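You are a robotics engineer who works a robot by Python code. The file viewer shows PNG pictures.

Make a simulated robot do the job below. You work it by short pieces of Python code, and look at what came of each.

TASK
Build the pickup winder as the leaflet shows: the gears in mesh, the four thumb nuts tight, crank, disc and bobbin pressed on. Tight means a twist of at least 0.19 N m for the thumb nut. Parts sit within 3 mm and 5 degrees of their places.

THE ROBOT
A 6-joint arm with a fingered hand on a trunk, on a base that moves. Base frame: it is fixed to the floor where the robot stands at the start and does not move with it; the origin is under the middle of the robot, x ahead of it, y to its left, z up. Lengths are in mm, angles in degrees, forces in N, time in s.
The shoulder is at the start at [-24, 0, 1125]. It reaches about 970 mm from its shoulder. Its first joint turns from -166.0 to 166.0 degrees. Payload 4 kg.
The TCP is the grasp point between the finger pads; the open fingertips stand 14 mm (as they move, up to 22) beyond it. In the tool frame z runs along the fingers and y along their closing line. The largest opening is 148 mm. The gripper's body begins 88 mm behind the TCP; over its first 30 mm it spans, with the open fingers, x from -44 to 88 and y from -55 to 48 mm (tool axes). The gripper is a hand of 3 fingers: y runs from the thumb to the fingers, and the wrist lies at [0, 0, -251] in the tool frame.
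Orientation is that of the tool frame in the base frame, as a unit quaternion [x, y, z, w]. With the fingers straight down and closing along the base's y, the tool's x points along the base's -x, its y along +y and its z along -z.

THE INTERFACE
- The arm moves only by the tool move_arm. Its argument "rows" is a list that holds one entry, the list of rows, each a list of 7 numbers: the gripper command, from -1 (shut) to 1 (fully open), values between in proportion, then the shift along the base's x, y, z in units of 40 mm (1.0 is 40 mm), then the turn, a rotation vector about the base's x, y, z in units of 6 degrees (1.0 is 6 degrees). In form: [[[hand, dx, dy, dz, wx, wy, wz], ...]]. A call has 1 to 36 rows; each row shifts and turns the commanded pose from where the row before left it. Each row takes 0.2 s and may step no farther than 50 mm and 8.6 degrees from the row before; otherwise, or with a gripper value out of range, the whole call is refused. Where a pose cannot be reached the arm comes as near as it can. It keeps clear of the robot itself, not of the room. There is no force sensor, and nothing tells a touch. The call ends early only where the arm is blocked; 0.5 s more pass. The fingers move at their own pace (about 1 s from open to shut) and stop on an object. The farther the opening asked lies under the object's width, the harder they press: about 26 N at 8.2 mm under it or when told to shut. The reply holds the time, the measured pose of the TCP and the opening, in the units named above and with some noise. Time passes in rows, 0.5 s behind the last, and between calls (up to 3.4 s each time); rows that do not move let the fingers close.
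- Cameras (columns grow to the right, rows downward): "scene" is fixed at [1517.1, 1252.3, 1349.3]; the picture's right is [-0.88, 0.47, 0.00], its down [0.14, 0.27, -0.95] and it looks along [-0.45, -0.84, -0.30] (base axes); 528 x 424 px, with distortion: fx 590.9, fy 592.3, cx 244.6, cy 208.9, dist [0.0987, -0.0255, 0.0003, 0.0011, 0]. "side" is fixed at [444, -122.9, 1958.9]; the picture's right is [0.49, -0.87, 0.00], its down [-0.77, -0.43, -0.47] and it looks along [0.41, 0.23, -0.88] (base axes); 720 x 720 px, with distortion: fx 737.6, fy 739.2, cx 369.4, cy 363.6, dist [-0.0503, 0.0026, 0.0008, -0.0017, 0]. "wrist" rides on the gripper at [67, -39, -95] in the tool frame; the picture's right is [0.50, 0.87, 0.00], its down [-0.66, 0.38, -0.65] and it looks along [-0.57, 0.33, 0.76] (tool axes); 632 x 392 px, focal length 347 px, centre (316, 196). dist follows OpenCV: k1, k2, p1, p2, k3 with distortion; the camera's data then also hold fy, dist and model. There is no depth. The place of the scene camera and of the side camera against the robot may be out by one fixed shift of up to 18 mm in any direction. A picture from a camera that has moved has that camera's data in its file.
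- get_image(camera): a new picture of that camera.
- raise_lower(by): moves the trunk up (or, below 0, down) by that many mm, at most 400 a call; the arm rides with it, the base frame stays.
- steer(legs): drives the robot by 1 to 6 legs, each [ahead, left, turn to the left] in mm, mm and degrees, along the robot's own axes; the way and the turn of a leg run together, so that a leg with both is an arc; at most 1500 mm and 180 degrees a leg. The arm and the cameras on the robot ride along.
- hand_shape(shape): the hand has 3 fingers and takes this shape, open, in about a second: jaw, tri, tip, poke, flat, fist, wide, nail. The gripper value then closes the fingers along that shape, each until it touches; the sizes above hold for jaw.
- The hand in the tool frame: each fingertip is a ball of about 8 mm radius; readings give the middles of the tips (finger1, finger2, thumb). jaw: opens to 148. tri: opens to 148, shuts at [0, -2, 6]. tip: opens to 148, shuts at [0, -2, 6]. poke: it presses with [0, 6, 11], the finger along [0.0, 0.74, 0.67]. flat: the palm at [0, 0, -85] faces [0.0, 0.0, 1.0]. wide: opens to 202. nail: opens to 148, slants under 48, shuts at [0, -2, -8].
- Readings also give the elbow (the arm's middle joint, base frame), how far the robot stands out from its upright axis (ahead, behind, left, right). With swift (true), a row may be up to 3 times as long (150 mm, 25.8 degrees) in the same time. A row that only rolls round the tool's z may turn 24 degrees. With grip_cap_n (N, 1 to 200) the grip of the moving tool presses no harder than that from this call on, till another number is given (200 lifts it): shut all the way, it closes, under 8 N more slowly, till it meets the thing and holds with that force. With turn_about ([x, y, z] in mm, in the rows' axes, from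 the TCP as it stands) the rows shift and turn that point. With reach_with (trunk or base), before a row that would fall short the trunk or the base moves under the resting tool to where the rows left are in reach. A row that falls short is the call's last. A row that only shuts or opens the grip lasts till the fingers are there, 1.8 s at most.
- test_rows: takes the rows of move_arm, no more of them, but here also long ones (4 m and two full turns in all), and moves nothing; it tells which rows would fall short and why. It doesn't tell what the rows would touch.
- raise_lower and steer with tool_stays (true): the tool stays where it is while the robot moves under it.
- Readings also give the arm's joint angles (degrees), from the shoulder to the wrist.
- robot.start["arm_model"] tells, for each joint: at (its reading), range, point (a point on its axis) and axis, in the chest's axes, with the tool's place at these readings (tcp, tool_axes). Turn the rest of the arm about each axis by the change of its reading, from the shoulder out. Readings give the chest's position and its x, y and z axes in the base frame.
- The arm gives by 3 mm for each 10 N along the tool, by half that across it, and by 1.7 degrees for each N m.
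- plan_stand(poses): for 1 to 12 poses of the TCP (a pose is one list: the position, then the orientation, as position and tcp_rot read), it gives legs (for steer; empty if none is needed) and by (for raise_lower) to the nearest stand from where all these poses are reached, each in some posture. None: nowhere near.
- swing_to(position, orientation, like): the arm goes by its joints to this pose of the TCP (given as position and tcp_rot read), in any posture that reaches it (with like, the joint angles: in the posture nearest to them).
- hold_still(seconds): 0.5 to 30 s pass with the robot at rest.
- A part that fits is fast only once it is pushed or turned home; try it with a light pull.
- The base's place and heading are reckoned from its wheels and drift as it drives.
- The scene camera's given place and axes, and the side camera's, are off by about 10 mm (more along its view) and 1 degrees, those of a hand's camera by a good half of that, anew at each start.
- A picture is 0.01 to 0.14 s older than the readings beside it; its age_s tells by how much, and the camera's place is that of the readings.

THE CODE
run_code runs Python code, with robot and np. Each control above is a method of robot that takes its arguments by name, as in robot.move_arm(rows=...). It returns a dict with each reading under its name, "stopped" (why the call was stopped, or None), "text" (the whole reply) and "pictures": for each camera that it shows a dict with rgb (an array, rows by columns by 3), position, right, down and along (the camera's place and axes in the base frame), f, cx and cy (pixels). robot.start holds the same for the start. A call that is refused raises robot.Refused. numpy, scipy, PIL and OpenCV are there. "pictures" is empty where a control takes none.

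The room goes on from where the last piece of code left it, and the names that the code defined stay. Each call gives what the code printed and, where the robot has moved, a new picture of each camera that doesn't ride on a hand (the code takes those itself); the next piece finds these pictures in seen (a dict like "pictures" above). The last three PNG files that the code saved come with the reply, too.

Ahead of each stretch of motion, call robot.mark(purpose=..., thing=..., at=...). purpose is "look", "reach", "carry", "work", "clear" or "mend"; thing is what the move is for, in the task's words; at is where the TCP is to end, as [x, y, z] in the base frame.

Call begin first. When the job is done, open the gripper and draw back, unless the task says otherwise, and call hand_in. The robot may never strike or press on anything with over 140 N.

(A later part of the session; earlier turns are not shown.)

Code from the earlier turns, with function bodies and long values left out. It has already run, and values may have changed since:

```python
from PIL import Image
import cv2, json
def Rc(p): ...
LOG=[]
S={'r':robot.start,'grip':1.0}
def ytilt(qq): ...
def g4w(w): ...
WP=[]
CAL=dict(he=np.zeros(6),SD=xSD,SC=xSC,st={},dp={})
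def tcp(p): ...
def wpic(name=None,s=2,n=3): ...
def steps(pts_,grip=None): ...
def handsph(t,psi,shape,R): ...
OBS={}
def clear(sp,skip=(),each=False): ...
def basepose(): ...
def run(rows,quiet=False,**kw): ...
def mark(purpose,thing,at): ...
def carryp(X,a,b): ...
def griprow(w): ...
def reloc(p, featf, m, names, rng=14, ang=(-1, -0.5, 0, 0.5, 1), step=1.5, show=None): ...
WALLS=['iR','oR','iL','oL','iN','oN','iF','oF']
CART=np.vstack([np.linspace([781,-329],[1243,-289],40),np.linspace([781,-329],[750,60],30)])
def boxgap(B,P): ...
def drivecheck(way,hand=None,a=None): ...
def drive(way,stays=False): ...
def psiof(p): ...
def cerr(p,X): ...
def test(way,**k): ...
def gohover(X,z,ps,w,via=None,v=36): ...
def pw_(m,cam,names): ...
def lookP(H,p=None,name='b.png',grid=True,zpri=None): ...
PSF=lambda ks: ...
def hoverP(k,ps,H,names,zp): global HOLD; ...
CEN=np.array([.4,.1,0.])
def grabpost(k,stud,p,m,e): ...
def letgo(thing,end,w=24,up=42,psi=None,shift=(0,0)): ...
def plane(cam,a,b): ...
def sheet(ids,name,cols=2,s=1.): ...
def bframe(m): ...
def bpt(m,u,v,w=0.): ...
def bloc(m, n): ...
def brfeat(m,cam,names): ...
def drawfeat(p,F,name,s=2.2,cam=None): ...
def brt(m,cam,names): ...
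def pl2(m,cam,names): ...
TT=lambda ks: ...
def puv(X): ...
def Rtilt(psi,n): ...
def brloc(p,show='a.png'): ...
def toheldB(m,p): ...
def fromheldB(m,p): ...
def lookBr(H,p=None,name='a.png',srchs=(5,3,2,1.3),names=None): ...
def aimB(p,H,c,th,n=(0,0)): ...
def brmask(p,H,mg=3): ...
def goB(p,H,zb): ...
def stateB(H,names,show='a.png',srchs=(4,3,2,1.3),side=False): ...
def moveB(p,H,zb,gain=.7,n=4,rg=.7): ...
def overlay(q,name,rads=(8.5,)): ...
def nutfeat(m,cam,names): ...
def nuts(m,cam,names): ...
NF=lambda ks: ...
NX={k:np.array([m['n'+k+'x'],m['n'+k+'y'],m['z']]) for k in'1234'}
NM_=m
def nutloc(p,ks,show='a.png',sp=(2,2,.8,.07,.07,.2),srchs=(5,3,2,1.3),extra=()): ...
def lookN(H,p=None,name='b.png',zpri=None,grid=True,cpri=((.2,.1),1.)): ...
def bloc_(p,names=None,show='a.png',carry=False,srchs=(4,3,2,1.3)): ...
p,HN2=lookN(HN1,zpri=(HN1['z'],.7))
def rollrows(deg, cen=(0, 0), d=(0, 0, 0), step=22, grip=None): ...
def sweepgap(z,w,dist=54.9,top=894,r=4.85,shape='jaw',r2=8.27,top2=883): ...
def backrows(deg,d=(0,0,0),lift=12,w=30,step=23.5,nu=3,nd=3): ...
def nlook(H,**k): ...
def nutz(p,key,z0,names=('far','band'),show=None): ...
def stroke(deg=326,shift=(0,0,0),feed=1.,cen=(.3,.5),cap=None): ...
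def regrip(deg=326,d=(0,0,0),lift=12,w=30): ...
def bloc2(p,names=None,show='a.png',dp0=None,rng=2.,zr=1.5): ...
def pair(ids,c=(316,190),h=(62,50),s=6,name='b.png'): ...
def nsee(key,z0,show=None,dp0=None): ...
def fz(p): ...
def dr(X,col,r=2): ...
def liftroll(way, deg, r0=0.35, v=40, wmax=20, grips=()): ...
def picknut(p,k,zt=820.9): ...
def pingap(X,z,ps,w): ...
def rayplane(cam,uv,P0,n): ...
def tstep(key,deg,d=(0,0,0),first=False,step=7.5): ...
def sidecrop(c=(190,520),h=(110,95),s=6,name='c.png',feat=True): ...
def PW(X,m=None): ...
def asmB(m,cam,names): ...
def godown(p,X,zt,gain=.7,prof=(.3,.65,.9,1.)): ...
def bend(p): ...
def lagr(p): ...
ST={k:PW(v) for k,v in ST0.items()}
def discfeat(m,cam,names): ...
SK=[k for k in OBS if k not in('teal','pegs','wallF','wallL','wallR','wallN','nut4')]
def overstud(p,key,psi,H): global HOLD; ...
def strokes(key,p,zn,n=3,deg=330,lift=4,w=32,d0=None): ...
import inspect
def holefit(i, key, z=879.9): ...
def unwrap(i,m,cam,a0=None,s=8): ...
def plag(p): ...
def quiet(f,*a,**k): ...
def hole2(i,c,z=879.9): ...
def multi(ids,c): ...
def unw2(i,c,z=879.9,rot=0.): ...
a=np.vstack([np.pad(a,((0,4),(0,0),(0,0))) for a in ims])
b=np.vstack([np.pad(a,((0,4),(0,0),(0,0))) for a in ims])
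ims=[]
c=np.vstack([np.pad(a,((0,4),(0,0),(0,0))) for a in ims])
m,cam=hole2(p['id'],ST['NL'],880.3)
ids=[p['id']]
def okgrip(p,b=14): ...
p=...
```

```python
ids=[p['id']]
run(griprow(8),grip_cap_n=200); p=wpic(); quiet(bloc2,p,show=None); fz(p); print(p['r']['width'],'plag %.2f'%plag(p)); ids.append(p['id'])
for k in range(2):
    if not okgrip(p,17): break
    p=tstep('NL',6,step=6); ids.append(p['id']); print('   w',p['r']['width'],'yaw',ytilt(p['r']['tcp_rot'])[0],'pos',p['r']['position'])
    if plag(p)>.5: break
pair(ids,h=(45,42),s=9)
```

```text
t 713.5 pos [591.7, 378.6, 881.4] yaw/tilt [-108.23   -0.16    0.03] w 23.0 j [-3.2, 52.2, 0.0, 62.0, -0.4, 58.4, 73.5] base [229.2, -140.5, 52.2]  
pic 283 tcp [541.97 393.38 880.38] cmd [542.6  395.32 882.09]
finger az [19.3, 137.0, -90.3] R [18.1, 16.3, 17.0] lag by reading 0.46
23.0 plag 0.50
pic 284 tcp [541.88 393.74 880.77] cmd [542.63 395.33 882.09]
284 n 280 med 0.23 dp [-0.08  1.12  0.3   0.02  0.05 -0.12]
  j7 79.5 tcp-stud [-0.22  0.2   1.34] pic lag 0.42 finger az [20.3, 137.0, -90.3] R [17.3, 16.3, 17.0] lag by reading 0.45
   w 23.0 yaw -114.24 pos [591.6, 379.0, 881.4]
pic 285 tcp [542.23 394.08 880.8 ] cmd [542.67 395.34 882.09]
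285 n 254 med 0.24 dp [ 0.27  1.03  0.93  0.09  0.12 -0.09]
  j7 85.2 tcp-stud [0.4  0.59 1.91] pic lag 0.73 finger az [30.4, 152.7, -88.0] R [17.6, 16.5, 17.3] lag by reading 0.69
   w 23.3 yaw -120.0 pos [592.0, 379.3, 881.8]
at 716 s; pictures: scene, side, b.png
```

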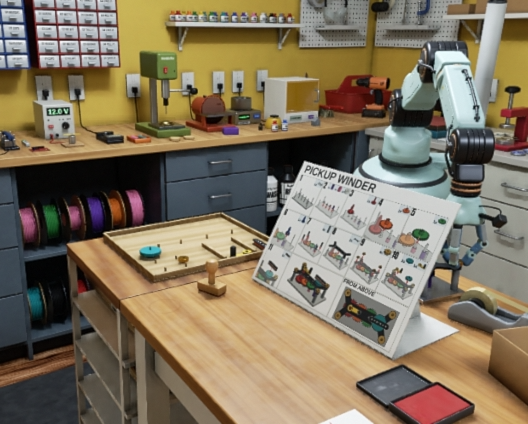

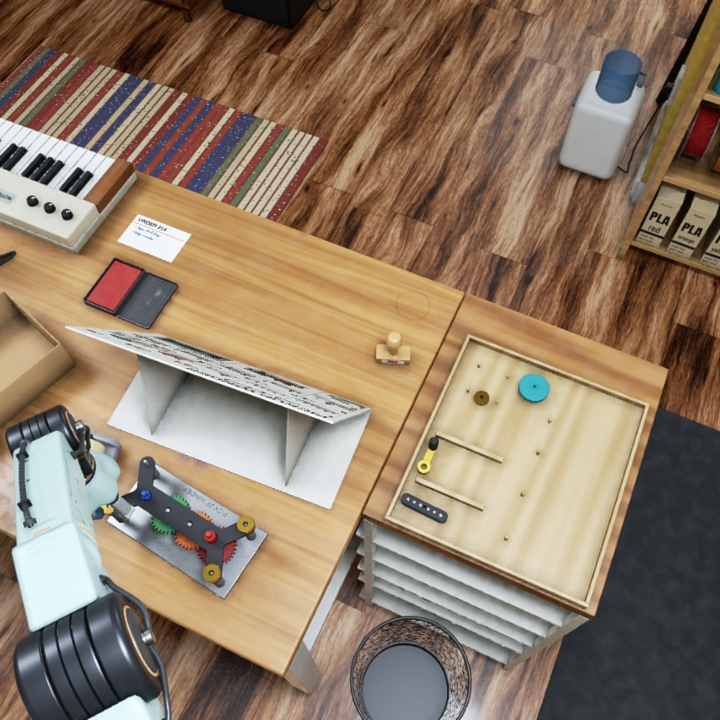

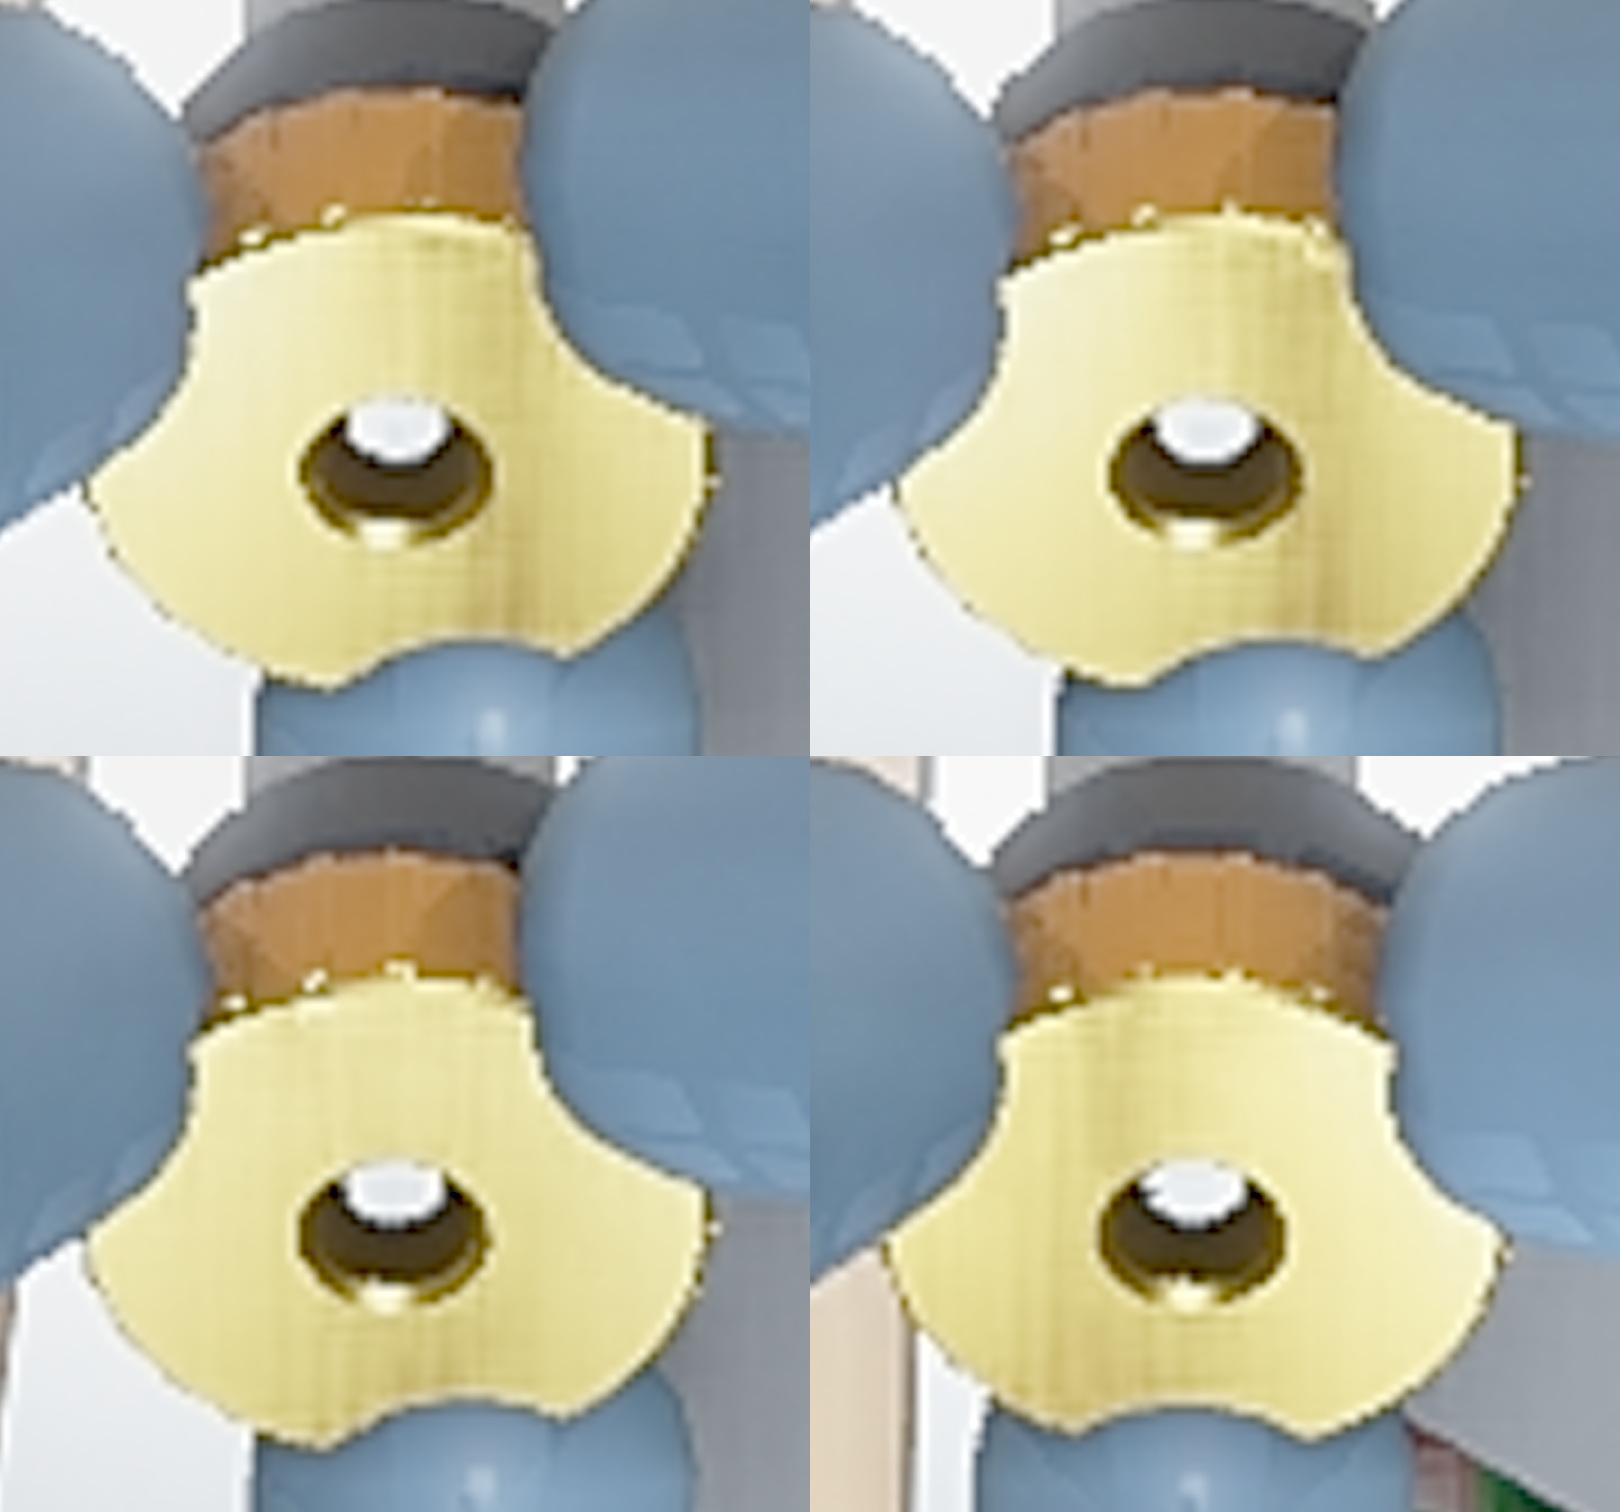

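```python
y0=(ytilt(p['r']['tcp_rot'])[0],p['r']['joint angles'][-1],plag(p))
mark('clear','thumb nut',ST['NL']+[0,0,6])
run(griprow(35)); p,zn=nsee('NL',880.); fz(p); print('before',y0,'after',(ytilt(p['r']['tcp_rot'])[0],p['r']['joint angles'][-1],plag(p)))
ims=[unw2(i,ST['NL'],880.3) for i in range(278,p['id']+1)]
Image.fromarray(cv2.resize(np.vstack([np.pad(a,((0,4),(0,0),(0,0))) for a in ims]),None,fx=1.4,fy=1.2)).save('b.png')
```

```text
t 717.1 pos [591.1, 377.6, 882.2] yaw/tilt [-120.67   -0.07    0.36] w 34.7 j [-3.2, 52.2, 0.0, 61.8, -0.3, 58.6, 85.9] base [229.1, -140.5, 52.2]  
pic 286 tcp [541.95 393.17 881.3 ] cmd [542.67 395.34 882.09]
286 n 299 med 0.24 dp [ 0.12  1.67  1.11  0.05  0.12 -0.03]
fit {'x': 541.76, 'y': 394.63, 'z': 880.14} n 27 med 0.17
nut top 880.14 tcp-stud [0.02 0.25 2.2 ] offs [-0.95 -0.43  0.25] psi lag 0.08 cmd psi -117.5 [[21.7, 13.8, 6.9], [-21.6, 12.9, 6.5], [0.4, -24.4, 5.6]]
finger az [32.5, 149.2, -89.1] R [25.7, 25.2, 24.4] lag by reading 0.02
before (np.float64(-120.0), 85.2, np.float64(0.7346216496523255)) after (np.float64(-120.67), 85.9, np.float64(0.08018178834896617))
at 717 s; pictures: scene, side, a.png, b.png
```

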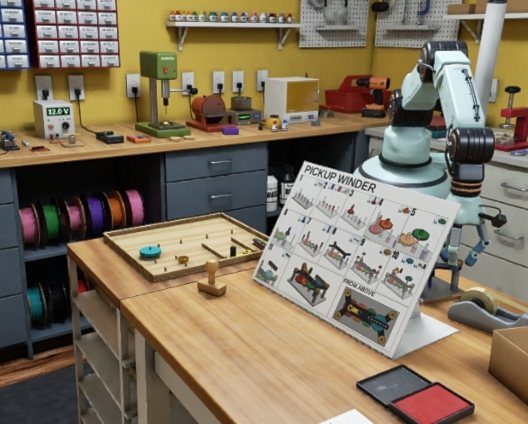

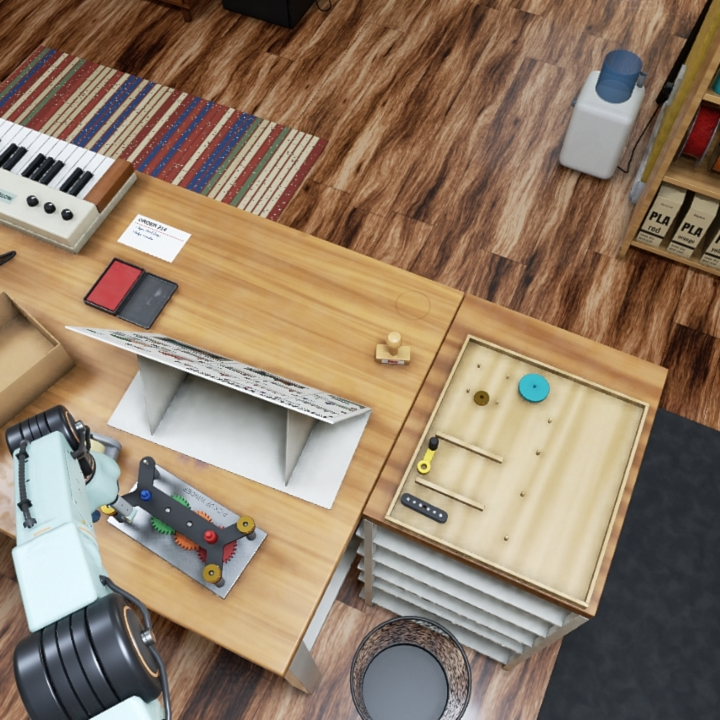

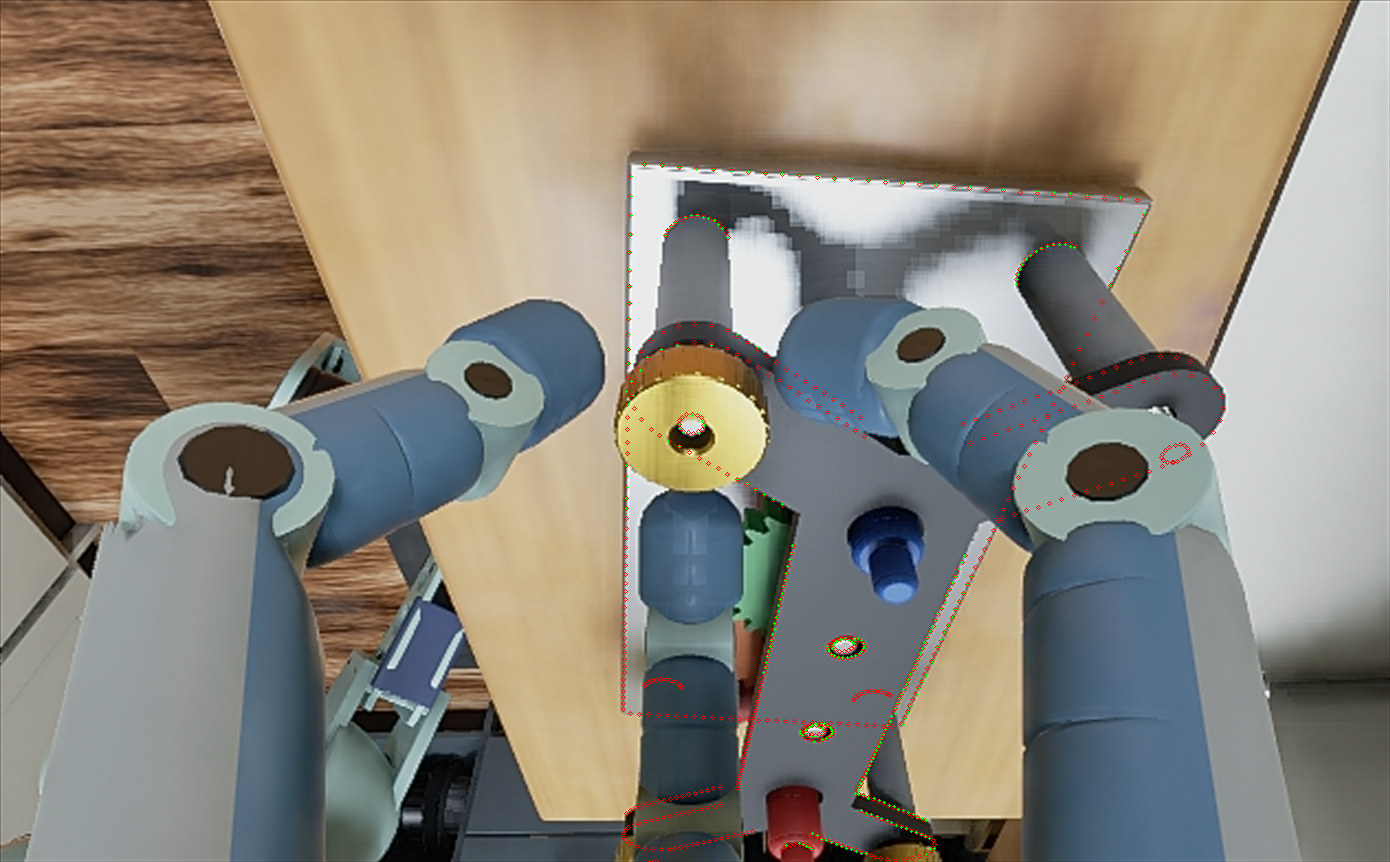

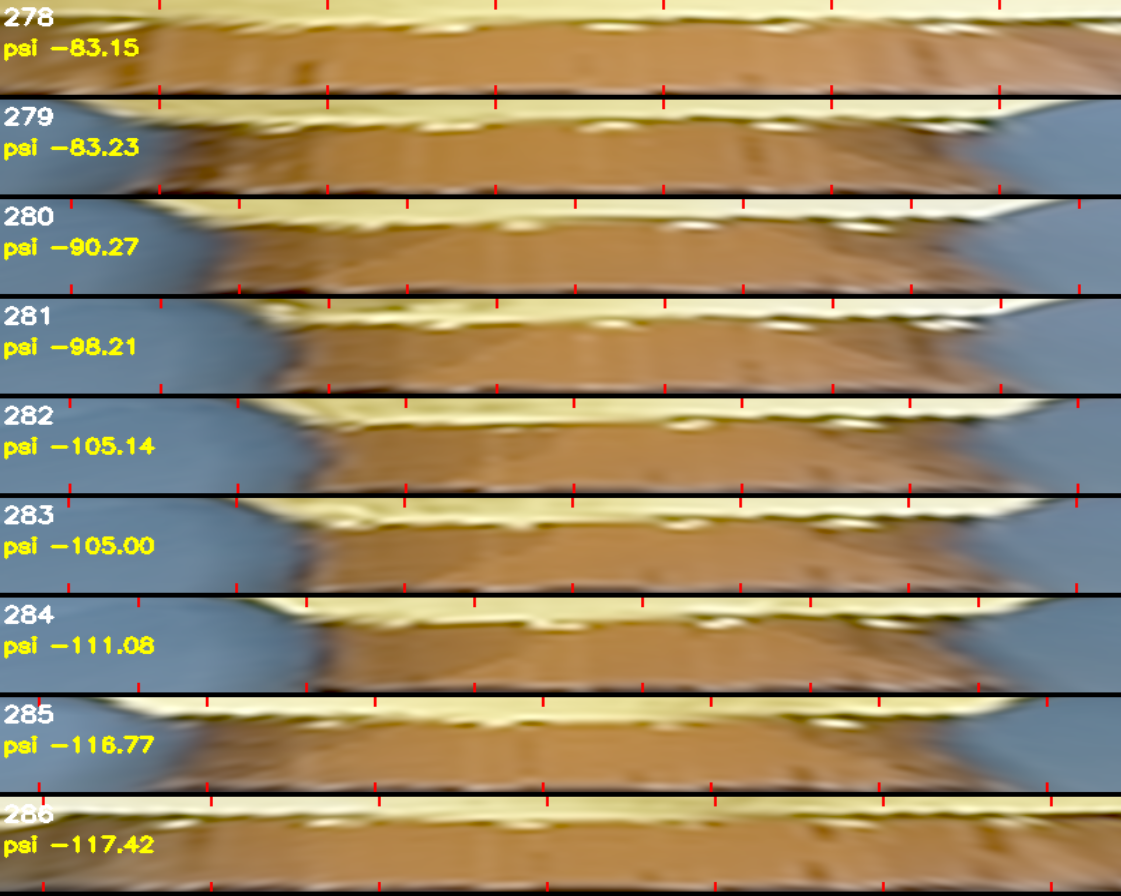

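```python
print(basepose(), NX, {k:len(v) for k,v in OBS.items()}, SK, NM_, WALLS, HN2)
for l in LOG[-75:-35]: print(l['time_s'],l['position'],np.round(ytilt(l['tcp_rot']),1),l['joint angles'],l['robot x, y, heading'])
```

```text
[ 209.73 -145.22   55.39] {'1': array([ 792.54, -102.95,  818.59]), '2': array([1003.64, -100.06,  818.59]), '3': array([1062.34, -153.49,  818.59]), '4': array([1019.91,  -16.36,  818.59])} {'wallN': 1, 'wallR': 1, 'wallL': 1, 'wallF': 1, 'nut3': 1, 'teal': 2, 'nut4': 1, 'ax0': 1, 'ax1': 1, 'ax2': 1, 'ax3': 1, 'sNR': 1, 'sFR': 1, 'sNL': 1, 'sFL': 1, 'redP': 3, 'orP': 2, 'grP': 2, 'blP': 3, 'pNR': 1, 'pFR': 1, 'pNL': 1, 'pFL': 1, 'rib1': 1, 'bobbin': 1, 'pegs': 9} ['nut3', 'ax0', 'ax1', 'ax2', 'ax3', 'sNR', 'sFR', 'sNL', 'sFL', 'redP', 'orP', 'grP', 'blP', 'pNR', 'pFR', 'pNL', 'pFL', 'rib1', 'bobbin'] {'r': np.float64(12.939520097065158), 'rf': np.float64(12.866321631922096), 'hb': np.float64(8.963428363892739), 'ri': np.float64(3.8510520404342463), 'H': 12.3, 'z': np.float64(818.5912968136274), 'n1x': np.float64(792.5363982779149), 'n1y': np.float64(-102.94883553733567), 'n2x': np.float64(1003.64400831199), 'n2y': np.float64(-100.06173470149707), 'n3x': np.float64(1062.340403792953), 'n3y': np.float64(-153.49030157706963), 'n4x': np.float64(1019.9065262744031), 'n4y': np.float64(-16.358920664893926)} ['iR', 'oR', 'iL', 'oL', 'iN', 'oN', 'iF', 'oF'] {'r': np.float64(12.939520097065158), 'rf': np.float64(12.866321631922096), 'hb': np.float64(8.963428363892739), 'ri': np.float64(3.8510520404342463), 'H': np.float64(12.691296813627446), 'z': np.float64(-2.2625586059415013), 'x': np.float64(-0.3827391933314453), 'y': np.float64(1.2978311584835096), 'ph': 26.828047053770092, 'tx': np.float64(0.02099204138179465), 'ty': np.float64(0.018060875396171103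), 'ba': 35}
563.8 [1026.1, -137.2, 820.8] [32.2  0.1  0.1] [9.5, 58.6, 0.0, 59.7, 1.8, 54.2, -78.8] [566.0, -577.3, 53.7]
565.1 [1026.7, -138.0, 821.0] [32.2  0.1  0.1] [9.4, 58.6, 0.0, 59.7, 1.7, 54.1, -78.7] [566.0, -577.3, 53.7]
567.7 [959.6, -182.0, 925.8] [82.   0.2  0.2] [8.1, 37.3, 0.0, 84.3, 1.7, 51.0, -127.4] [566.0, -577.3, 53.7]
572.6 [641.8, 148.0, 925.0] [81.9  0.2  0.3] [8.1, 37.4, 0.0, 84.1, 1.7, 51.1, -127.3] [251.8, -247.0, 53.8]
574.5 [680.8, 182.8, 896.2] [118.2   0.1  -0.2] [8.5, 47.2, 0.0, 69.8, 1.4, 55.2, -163.6] [251.7, -246.7, 53.8]
575.8 [682.9, 182.3, 886.4] [118.2   0.1  -0.2] [8.7, 47.9, 0.0, 70.1, 1.5, 54.2, -163.7] [251.7, -246.7, 53.8]
579.5 [681.9, 180.2, 884.5] [148.1   0.   -0.4] [8.6, 48.1, 0.0, 70.1, 1.2, 54.2, 166.6] [251.7, -246.7, 53.8]
583.4 [680.4, 180.9, 885.1] [98.4 -0.1 -0.1] [8.5, 48.0, 0.0, 70.1, 1.2, 54.4, -143.8] [251.7, -246.7, 53.8]
587.6 [681.4, 180.8, 884.4] [148.2   0.4   0. ] [8.6, 47.8, 0.0, 70.6, 1.6, 53.8, 165.9] [251.7, -246.6, 53.8]
592.3 [680.9, 180.9, 884.1] [97.9 -0.  -0. ] [8.6, 48.1, 0.0, 70.0, 1.5, 54.4, -143.4] [251.7, -246.7, 53.8]
596.4 [682.1, 181.1, 882.2] [148.2   0.    0.1] [8.5, 48.2, 0.0, 70.2, 1.4, 54.1, 166.4] [251.7, -246.6, 53.8]
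600.3 [682.4, 181.0, 882.7] [98.1 -0.1  0.2] [8.6, 48.4, 0.0, 69.6, 1.5, 54.8, -143.7] [251.7, -246.7, 53.8]
604.0 [682.4, 181.5, 881.9] [147.7   0.1  -0. ] [8.6, 48.3, 0.0, 70.1, 1.5, 54.0, 166.6] [251.6, -246.7, 53.8]
608.1 [681.0, 181.3, 885.5] [98.3 -0.2  0.2] [8.5, 48.1, 0.0, 69.9, 1.3, 54.6, -143.7] [251.7, -246.7, 53.8]
610.2 [682.0, 181.7, 884.7] [-27.3   0.2  -0.3] [8.5, 48.1, 0.0, 70.1, 1.2, 54.1, -17.9] [251.7, -246.7, 53.7]
611.7 [680.9, 180.3, 881.6] [-72.2  -0.    0.2] [8.6, 48.3, 0.0, 69.9, 1.4, 54.4, 26.5] [251.7, -246.7, 53.8]
612.6 [680.6, 179.8, 881.8] [-94.6  -0.   -0.2] [8.6, 48.1, 0.0, 70.3, 1.2, 54.0, 49.3] [251.7, -246.7, 53.8]
613.5 [680.7, 178.8, 883.5] [-117.1    0.1   -0.2] [8.6, 47.9, 0.0, 70.6, 1.4, 53.7, 71.5] [251.7, -246.7, 53.8]
614.8 [680.2, 179.0, 883.3] [-154.5   -0.1   -0.2] [8.5, 48.1, 0.0, 70.4, 1.2, 53.9, 108.9] [251.6, -246.7, 53.8]
615.7 [680.6, 180.6, 883.1] [-176.9    0.    -0.1] [8.5, 48.1, 0.0, 70.4, 1.3, 54.0, 131.4] [251.7, -246.7, 53.8]
617.0 [680.4, 180.9, 882.9] [147.8   0.3  -0.3] [8.5, 48.0, 0.0, 70.7, 1.3, 53.6, 166.7] [251.6, -246.7, 53.8]
618.3 [681.6, 180.5, 880.8] [147.2   0.   -0.2] [8.6, 48.2, 0.0, 70.4, 1.4, 53.6, 167.2] [251.7, -246.7, 53.8]
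619.5 [681.2, 181.2, 882.5] [-143.8    0.1    0. ] [8.6, 48.2, 0.0, 70.3, 1.5, 53.9, 98.1] [251.7, -246.7, 53.8]
621.1 [681.1, 181.0, 882.2] [-144.     0.2    0.1] [8.6, 48.1, 0.0, 70.4, 1.5, 53.9, 98.4] [251.7, -246.7, 53.8]
622.2 [681.0, 181.5, 882.5] [-166.4    0.     0. ] [8.5, 48.1, 0.0, 70.3, 1.5, 54.0, 120.8] [251.8, -246.6, 53.8]
623.4 [679.9, 181.9, 884.5] [171.2   0.2  -0.2] [8.5, 47.8, 0.0, 70.4, 1.4, 54.0, 143.4] [251.5, -246.5, 53.8]
625.3 [680.5, 181.8, 907.2] [171.2   0.2  -0. ] [8.6, 46.1, 0.0, 70.0, 1.4, 56.3, 143.4] [251.7, -246.7, 53.8]
627.5 [656.1, 179.7, 900.9] [-88.7   0.1   0.1] [7.1, 44.3, 0.0, 75.1, 1.2, 53.2, 44.8] [251.7, -246.7, 53.8]
628.6 [659.2, 180.0, 884.3] [-89.    0.1   0.1] [7.2, 45.7, 0.0, 75.0, 1.2, 51.8, 44.8] [251.7, -246.7, 53.8]
630.5 [659.0, 180.1, 883.9] [-89.   0.   0.] [7.2, 45.6, 0.0, 75.3, 1.2, 51.6, 44.9] [251.7, -246.7, 53.8]
631.3 [658.6, 179.9, 883.8] [-100.2   -0.1    0.1] [7.1, 45.8, 0.0, 75.0, 1.1, 51.8, 56.2] [251.7, -246.7, 53.8]
632.2 [660.2, 181.0, 883.2] [-111.3   -0.1   -0.1] [7.2, 45.9, 0.0, 74.7, 1.2, 51.9, 67.2] [251.7, -246.6, 53.8]
633.1 [659.5, 180.7, 883.2] [-122.4    0.2   -0. ] [7.2, 45.7, 0.0, 75.1, 1.3, 51.5, 78.2] [251.6, -246.7, 53.8]
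634.0 [658.6, 183.7, 887.4] [-134.1    0.6   -0.1] [7.1, 45.4, 0.0, 75.0, 1.8, 51.5, 89.8] [251.7, -246.6, 53.8]
634.8 [657.8, 182.4, 887.8] [-145.4    0.2    0.1] [7.1, 45.5, 0.0, 74.7, 1.4, 52.1, 101.3] [251.6, -246.7, 53.8]
636.2 [660.1, 181.4, 885.5] [-145.3   -0.2    0.2] [7.2, 45.7, 0.0, 74.5, 1.2, 52.4, 101.1] [251.7, -246.7, 53.8]
638.3 [661.6, 114.8, 931.2] [-34.8  -0.2   0.3] [12.1, 35.5, 0.0, 86.7, 2.2, 50.6, -14.8] [251.7, -246.7, 53.8]
643.2 [990.1, -237.0, 931.5] [-36.9  -0.1   0.1] [12.1, 35.6, 0.0, 86.5, 2.2, 50.7, -14.5] [570.2, -587.2, 52.1]
647.5 [1084.8, -197.6, 841.3] [71.6 -0.2  0.3] [14.4, 58.9, 0.0, 55.4, 2.3, 58.6, -125.2] [570.5, -587.3, 52.1]
648.7 [1084.6, -194.4, 821.7] [71.6 -0.   0.2] [14.2, 61.2, 0.0, 54.0, 2.3, 57.6, -125.0] [570.5, -587.3, 52.1]
at 717 s; pictures: none, as the robot has not moved
```

```python
for l in LOG[-35:-24]: print(l['time_s'],l['position'],np.round(ytilt(l['tcp_rot']),1),l['joint angles'],l['robot x, y, heading'])
```

```text
649.9 [1084.5, -194.4, 821.7] [71.6 -0.   0.2] [14.2, 61.2, 0.0, 54.1, 2.3, 57.6, -125.0] [570.6, -587.3, 52.1]
652.4 [927.6, -115.8, 924.3] [97.  -0.   0.3] [-0.7, 42.3, 0.0, 74.2, 0.1, 56.1, -134.3] [570.5, -587.3, 52.1]
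658.2 [590.1, 331.8, 926.0] [97.  -0.   0.3] [-0.7, 42.3, 0.0, 74.2, 0.1, 56.1, -134.3] [229.2, -140.7, 52.2]
659.9 [592.5, 379.5, 896.1] [130.6   0.3   0. ] [-3.1, 51.0, 0.0, 61.8, -0.3, 59.4, -165.3] [229.2, -140.5, 52.2]
661.3 [591.7, 379.4, 884.9] [130.5   0.3   0. ] [-3.3, 51.7, 0.0, 62.2, -0.4, 58.3, -165.0] [229.2, -140.5, 52.2]
665.0 [591.6, 379.1, 883.6] [161.    0.1  -0.1] [-3.3, 52.1, 0.0, 61.8, -0.5, 58.4, 164.7] [229.2, -140.5, 52.2]
669.3 [591.3, 378.6, 884.0] [131.1   0.1  -0. ] [-3.2, 51.9, 0.0, 62.0, -0.4, 58.4, -165.5] [229.1, -140.5, 52.2]
673.2 [591.9, 378.9, 882.1] [160.6  -0.1   0. ] [-3.3, 52.1, 0.0, 61.8, -0.5, 58.6, 165.0] [229.2, -140.5, 52.2]
677.4 [589.2, 378.1, 882.3] [131.    0.2   0.1] [-3.2, 51.9, 0.0, 62.4, -0.3, 58.0, -165.5] [229.1, -140.5, 52.2]
681.7 [590.9, 381.7, 881.3] [160.9  -0.   -0.1] [-3.5, 52.4, 0.0, 61.4, -0.7, 58.5, 165.1] [229.1, -140.5, 52.2]
686.0 [590.8, 378.3, 881.3] [130.8  -0.1   0. ] [-3.3, 52.3, 0.0, 61.8, -0.6, 58.4, -165.2] [229.2, -140.5, 52.2]
at 717 s; pictures: none, as the robot has not moved
```

```python
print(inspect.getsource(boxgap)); print(CART[[0,39,40,79]], S['r']['stands out'], CEN)
b=basepose()
for way in ([(345,-500,60),(600,-605,63),(765,-622,65)],[(350,-530,60),(765,-628,65)],[(380,-565,60),(765,-625,65)]):
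    end=[985,-130,931]; hand=carryp(end,np.array(way[-1],float),b); print('carry',hand.round()); drivecheck(way,hand=hand)
for ps in range(0,120,10):
    X=NX['4']; print(ps,clear(handsph([X[0],X[1],820.9],ps,'jaw',24),skip=SK+['nut4'],each=True))
```

```text
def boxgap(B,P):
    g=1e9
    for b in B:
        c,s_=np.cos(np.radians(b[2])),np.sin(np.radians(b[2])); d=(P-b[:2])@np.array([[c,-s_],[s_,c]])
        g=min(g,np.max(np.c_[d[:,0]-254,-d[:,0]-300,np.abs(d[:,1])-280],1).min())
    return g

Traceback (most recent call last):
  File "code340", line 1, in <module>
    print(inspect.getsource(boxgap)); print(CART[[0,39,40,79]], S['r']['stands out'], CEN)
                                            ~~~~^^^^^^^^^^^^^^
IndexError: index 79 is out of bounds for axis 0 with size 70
at 717 s; pictures: none, as the robot has not moved
```

```python
print(CART[[0,39,40,69]], S['r']['stands out'], CEN)
b=basepose()
for way in ([(345,-500,60),(600,-605,63),(765,-622,65)],[(350,-530,60),(765,-628,65)],[(380,-565,60),(765,-625,65)],[(338,-565,70),(800,-615,88)],[(345,-560,68),(770,-615,85)]):
    end=[985,-130,931]; hand=carryp(end,np.array(way[-1],float),b); print('carry',hand.round()); drivecheck(way,hand=hand)
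for ps in range(0,120,10):
    X=NX['4']; print(ps,clear(handsph([X[0],X[1],820.9],ps,'jaw',24),skip=SK+['nut4'],each=True))
```

```text
[[ 781. -329.]
 [1243. -289.]
 [ 781. -329.]
 [ 750.   60.]] [720.0, 278.0, 352.0, 260.0] [0.4 0.1 0. ]
carry [509. 303. 931.]
legs [[-228.0, -304.0, 5.0], [29.0, -274.0, 3.0], [57.0, -156.0, 2.0]] box gaps bin/cart/table [[-73, 70, 83], [57, 74, 271], [19, 18, 238]] round cart 293 | hand-leaflet 195 hand ends [ 985. -130.  931.] min y -622
carry [510. 309. 931.]
legs [[-250.0, -324.0, 5.0], [105.0, -413.0, 5.0]] box gaps bin/cart/table [[-71, 79, 86], [22, 24, 240]] round cart 297 | hand-leaflet 196 hand ends [ 985. -130.  931.] min y -628
carry [509. 306. 931.]
legs [[-264.0, -368.0, 5.0], [125.0, -369.0, 5.0]] box gaps bin/cart/table [[-73, 71, 88], [20, 21, 239]] round cart 296 | hand-leaflet 186 hand ends [ 985. -130.  931.] min y -625
carry [627. 164. 931.]
legs [[-315.0, -307.0, 15.0], [39.0, -465.0, 18.0]] box gaps bin/cart/table [[-65, 91, 92], [102, 31, 367]] round cart 287 | hand-leaflet 129 hand ends [ 985. -130.  931.] min y -617
carry [636. 170. 931.]
legs [[-302.0, -316.0, 13.0], [46.0, -428.0, 17.0]] box gaps bin/cart/table [[-67, 86, 91], [95, 32, 356]] round cart 286 | hand-leaflet 119 hand ends [ 985. -130.  931.] min y -615
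0 {'pegs': np.float64(-4.1), 'wallL': np.float64(30.4), 'teal': np.float64(35.8), 'wallF': np.float64(56.7)}
10 {'pegs': np.float64(-8.5), 'wallL': np.float64(30.4), 'teal': np.float64(31.1), 'wallF': np.float64(60.3)}
20 {'pegs': np.float64(-9.1), 'wallL': np.float64(25.4), 'teal': np.float64(27.2), 'wallF': np.float64(64.9)}
30 {'pegs': np.float64(-7.2), 'wallL': np.float64(21.2), 'teal': np.float64(24.7), 'wallF': np.float64(70.4)}
40 {'pegs': np.float64(-7.2), 'wallL': np.float64(18.1), 'teal': np.float64(23.8), 'wallF': np.float64(71.8)}
50 {'pegs': np.float64(-10.0), 'wallL': np.float64(16.0), 'teal': np.float64(24.6), 'wallF': np.float64(65.8)}
60 {'pegs': np.float64(-9.8), 'wallL': np.float64(14.9), 'teal': np.float64(27.0), 'wallF': np.float64(60.9)}
70 {'pegs': np.float64(-5.1), 'wallL': np.float64(14.9), 'teal': np.float64(30.9), 'wallF': np.float64(57.2)}
80 {'pegs': np.float64(-0.4), 'wallL': np.float64(16.0), 'teal': np.float64(35.7), 'wallF': np.float64(54.8)}
90 {'pegs': np.float64(4.2), 'wallL': np.float64(18.1), 'teal': np.float64(40.7), 'wallF': np.float64(53.6)}
100 {'pegs': np.float64(5.1), 'wallL': np.float64(21.2), 'teal': np.float64(45.4), 'wallF': np.float64(53.6)}
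110 {'pegs': np.float64(0.5), 'wallL': np.float64(25.3), 'teal': np.float64(38.8), 'wallF': np.float64(54.8)}
at 717 s; pictures: none, as the robot has not moved
```

```python
b=basepose(); a=np.radians(b[2]+2)
for d in (665,680,695):
    print(d); test([[b[0]+d*np.cos(a),b[1]+d*np.sin(a),845]])
for way in ([(345,-520,60),(800,-622,72)],[(345,-540,62),(810,-620,75)]):
    end=[975,-120,931]; hand=carryp(end,np.array(way[-1],float),b); print('carry',hand.round(),np.hypot(*(NX['4'][:2]-way[-1][:2]))); drivecheck(way,hand=hand)
```

```text
665
every row is in reach
fingertips at the last pose, as now bent (base frame): [[640.0, 409.0, 839.0], [617.0, 372.0, 839.0], [596.0, 410.0, 839.0]]
680
every row is in reach
fingertips at the last pose, as now bent (base frame): [[649.0, 421.0, 839.0], [626.0, 384.0, 839.0], [605.0, 422.0, 839.0]]
695
every row is in reach
fingertips at the last pose, as now bent (base frame): [[658.0, 434.0, 839.0], [635.0, 396.0, 839.0], [614.0, 434.0, 839.0]]
carry [521. 286. 931.] 644.3291063395064
legs [[-245.0, -315.0, 5.0], [92.0, -458.0, 12.0]] box gaps bin/cart/table [[-72, 75, 85], [38, 19, 280]] round cart 288 | hand-leaflet 191 hand ends [ 975. -120.  931.] min y -622
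carry [533. 270. 931.] 639.0956911397842
legs [[-267.0, -321.0, 7.0], [96.0, -463.0, 13.0]] box gaps bin/cart/table [[-69, 79, 88], [50, 20, 302]] round cart 288 | hand-leaflet 195 hand ends [ 975. -120.  931.] min y -620
at 717 s; pictures: scene, side
```

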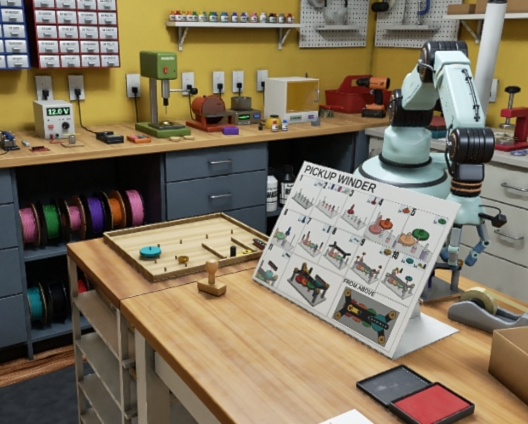

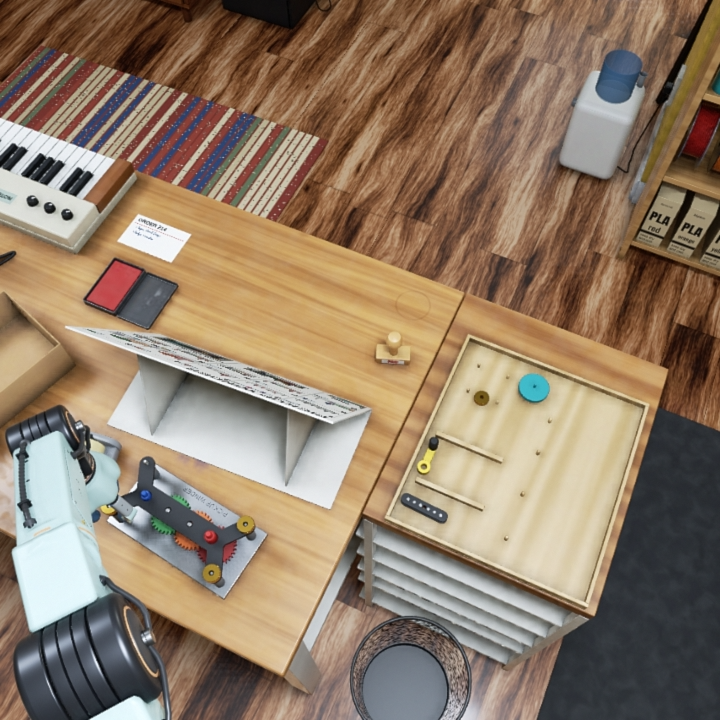

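```python
way=[(350,-530,60),(748,-628,63)]; end=[985,-110,931]; b=basepose(); hand=carryp(end,np.array(way[-1],float),b); print(hand); drivecheck(way,hand=hand)
mark('clear','thumb nut',hand); c=S['cp'].copy()
run(liftroll([c+[0,0,22],c+[0,-6,48],hand],100,r0=.22,grips=[(.3,32)]),swift=True)
mark('reach','thumb nut',[NX['4'][0],NX['4'][1],821]); drive(way); p=wpic(); reloc(p,nuts,NM_,WALLS,rng=24,step=2,show='a.png')
```

```text
[513.26 336.83 931.  ]
legs [[-250.0, -324.0, 5.0], [104.0, -397.0, 3.0]] box gaps bin/cart/table [[-71, 79, 86], [18, 27, 233]] round cart 299 | hand-leaflet 175 hand ends [ 985. -110.  931.] min y -628
t 718.9 pos [559.4, 321.8, 932.1] yaw/tilt [-20.62  -0.18   0.27] w 32.1 j [-2.7, 37.9, 0.0, 81.5, -0.3, 53.2, -14.5] base [229.2, -140.5, 52.2]  
legs [[-250.0, -324.0, 5.0], [104.0, -397.0, 3.0]] box gaps bin/cart/table [[-71, 79, 86], [18, 27, 233]] round cart 299 | hand-leaflet 175 hand ends [ 985. -110.  931.] min y -628
t 725.8 pos [993.4, -159.6, 932.7] yaw/tilt [-14.59  -0.31   0.27] w 32.0 j [-2.7, 38.0, 0.0, 81.3, -0.3, 53.4, -14.3] base [718.9, -657.5, 58.4]  
base [ 727.52 -634.18   61.59] cp [ 973.91 -121.78  932.7 ] psi cmd [-11.4   -0.29   0.08]
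pic 287 tcp [ 973.06 -120.92  932.67] cmd [ 973.91 -121.78  932.7 ]
287 n 145 med 0.13 dp [ 0.64 -0.18 -0.57  0.03  0.02  0.  ]
287 n 149 med 0.14 dp [ 0.01 -0.01 -0.57  0.03  0.02  0.  ]
st [-31.76  32.43   3.19] base [ 723.89 -628.56   61.59] tcp [ 969.35 -115.24  932.08] cmd [ 970.23 -116.15  932.7 ]
at 726 s; pictures: scene, side, a.png
```

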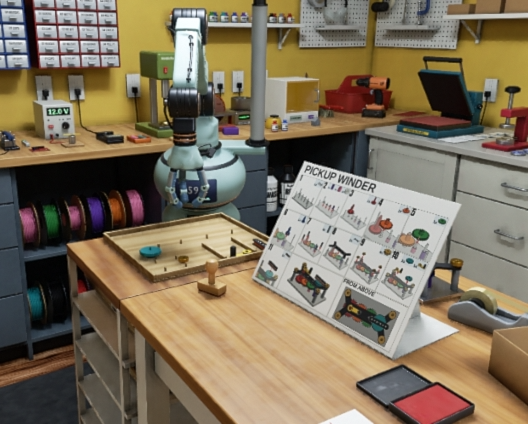

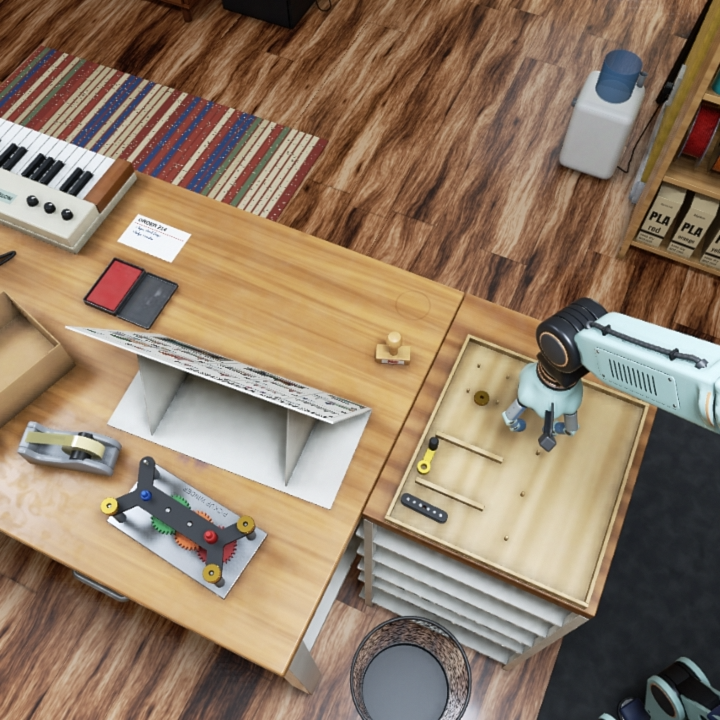

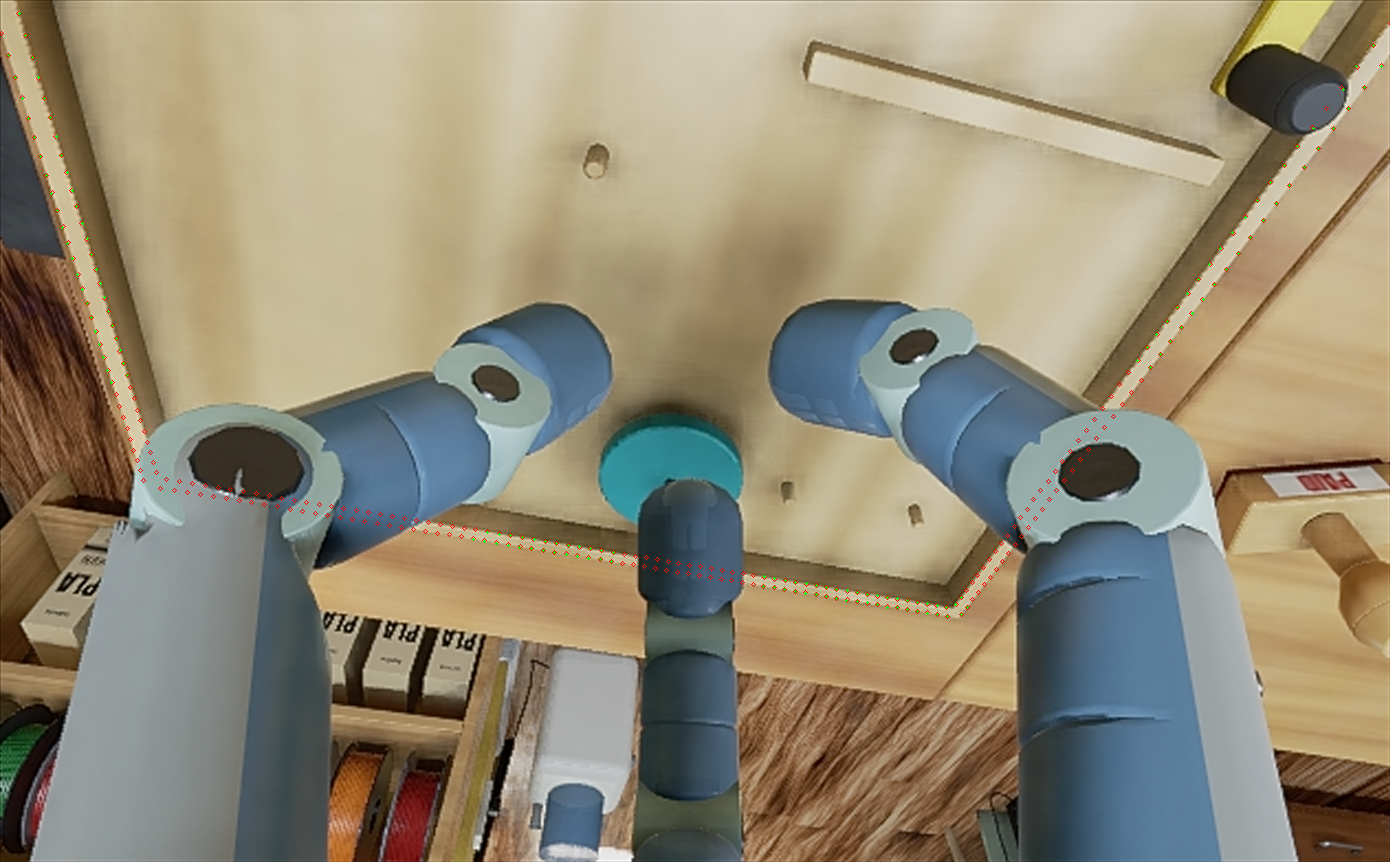

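```python
X=NX['4']; test([[X[0],X[1],850],[X[0],X[1],819]],psi=96)
gohover(X,843,96,32,v=36); p=wpic(); nutloc(p,'4',srchs=(6,4,2,1.3),sp=(3,3,1.5,.1,.1,.25)); cerr(p,X)
```

```text
every row is in reach
fingertips at the last pose, as now bent (base frame): [[1037.0, -84.0, 812.0], [1036.0, -43.0, 812.0], [1072.0, -61.0, 812.0]]
t 730.4 pos [1048.2, -62.5, 841.4] yaw/tilt [92.75 -0.08 -0.08] w 32.0 j [-2.6, 66.5, 0.0, 38.9, -0.6, 67.0, -121.7] base [719.1, -657.6, 58.4]  
pic 288 tcp [1020.1   -15.66  841.17] cmd [1020.05  -16.75  843.  ]
288 n 141 med 0.26 dp [ 1.32 -0.78 -1.08  0.05  0.05  0.03]
tcp [1021.33  -16.32  840.19] off [ 1.29  0.42 -2.81] psi 96.04
centre error [-1.29 -0.42]
at 730 s; pictures: scene, side, a.png
```

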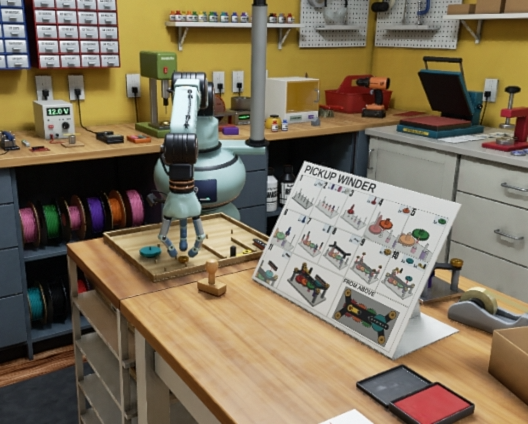

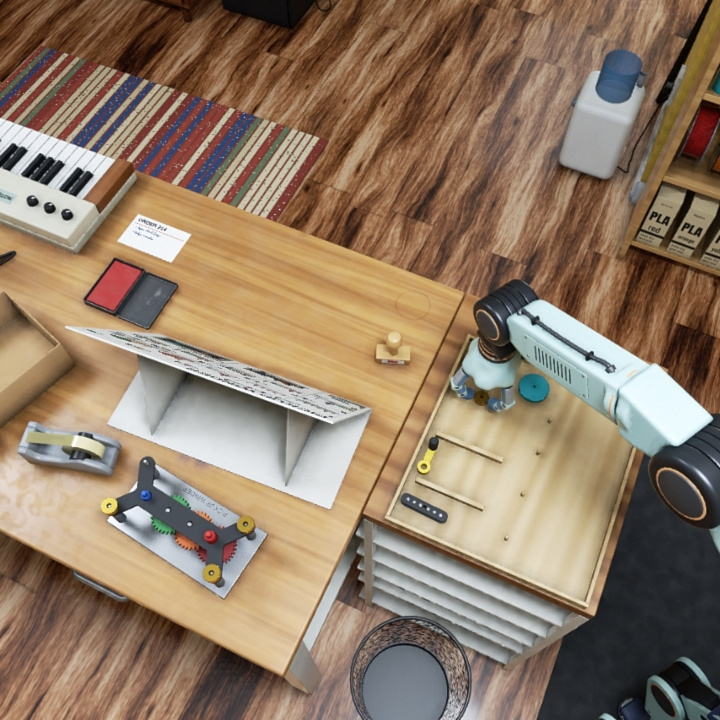

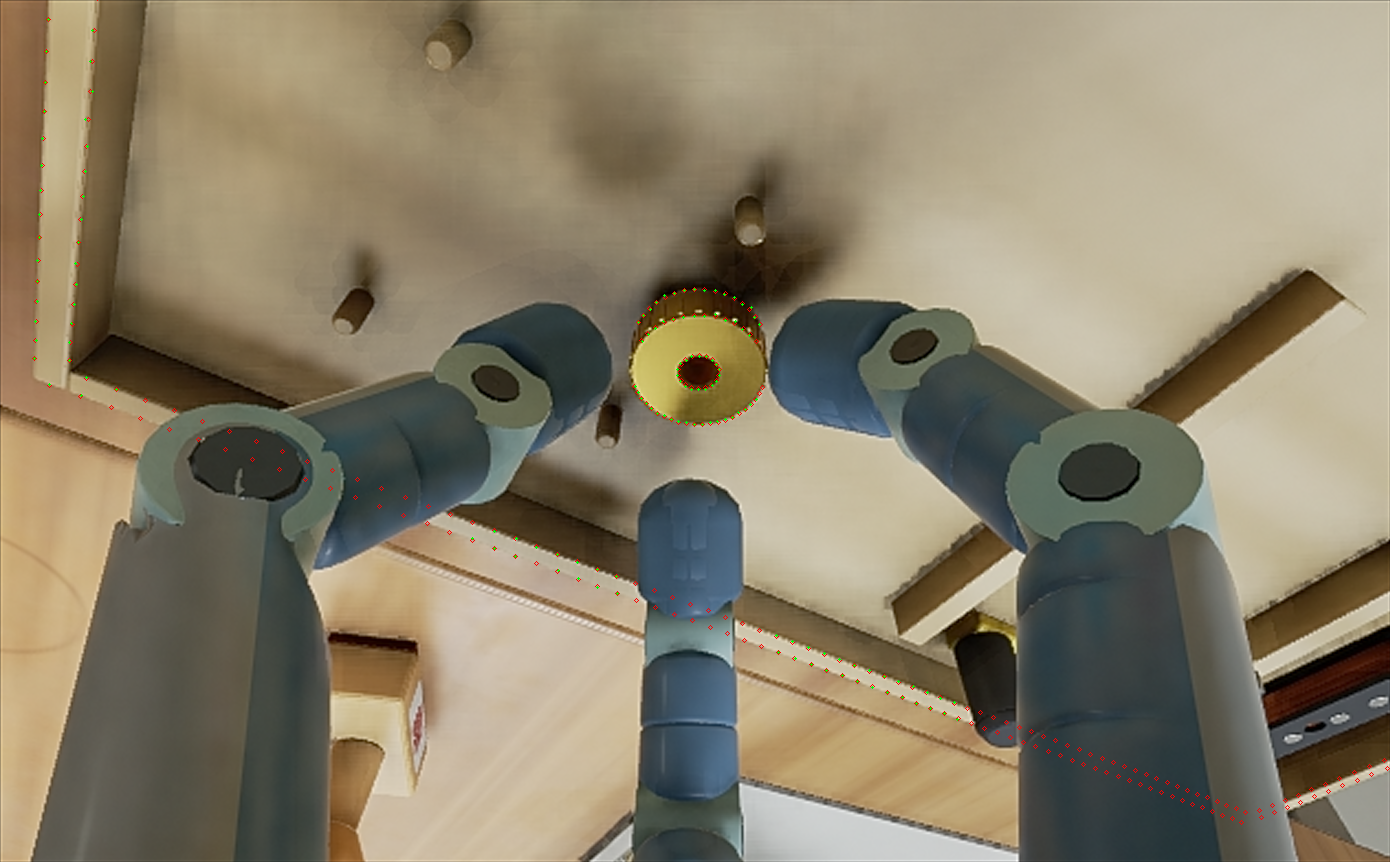

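```python
godown(p,X,821.1); p=wpic(); CAL['dp'][p['id']]=CAL['dp'][p['id']-1].copy(); nutloc(p,'4',sp=(3,3,1.5,.1,.1,.25)); cerr(p,X); fz(p)
```

```text
t 731.6 pos [1048.1, -63.1, 822.9] yaw/tilt [92.75 -0.08 -0.08] w 32.0 j [-2.7, 68.3, 0.0, 38.3, -0.6, 65.9, -121.6] base [719.1, -657.6, 58.4]  
pic 289 tcp [1018.99  -15.34  822.66] cmd [1019.15  -17.04  823.91]
289 n 97 med 0.25 dp [ 1.43 -1.12 -0.83  0.01 -0.01  0.01]
tcp [1020.5   -16.37  821.83] off [ 1.35  0.67 -2.08] psi 96.03
centre error [-0.45 -0.37]
finger az [29.6, 151.1, -89.0] R [24.3, 22.7, 23.9] lag by reading -0.06
at 732 s; pictures: scene, side, a.png
```

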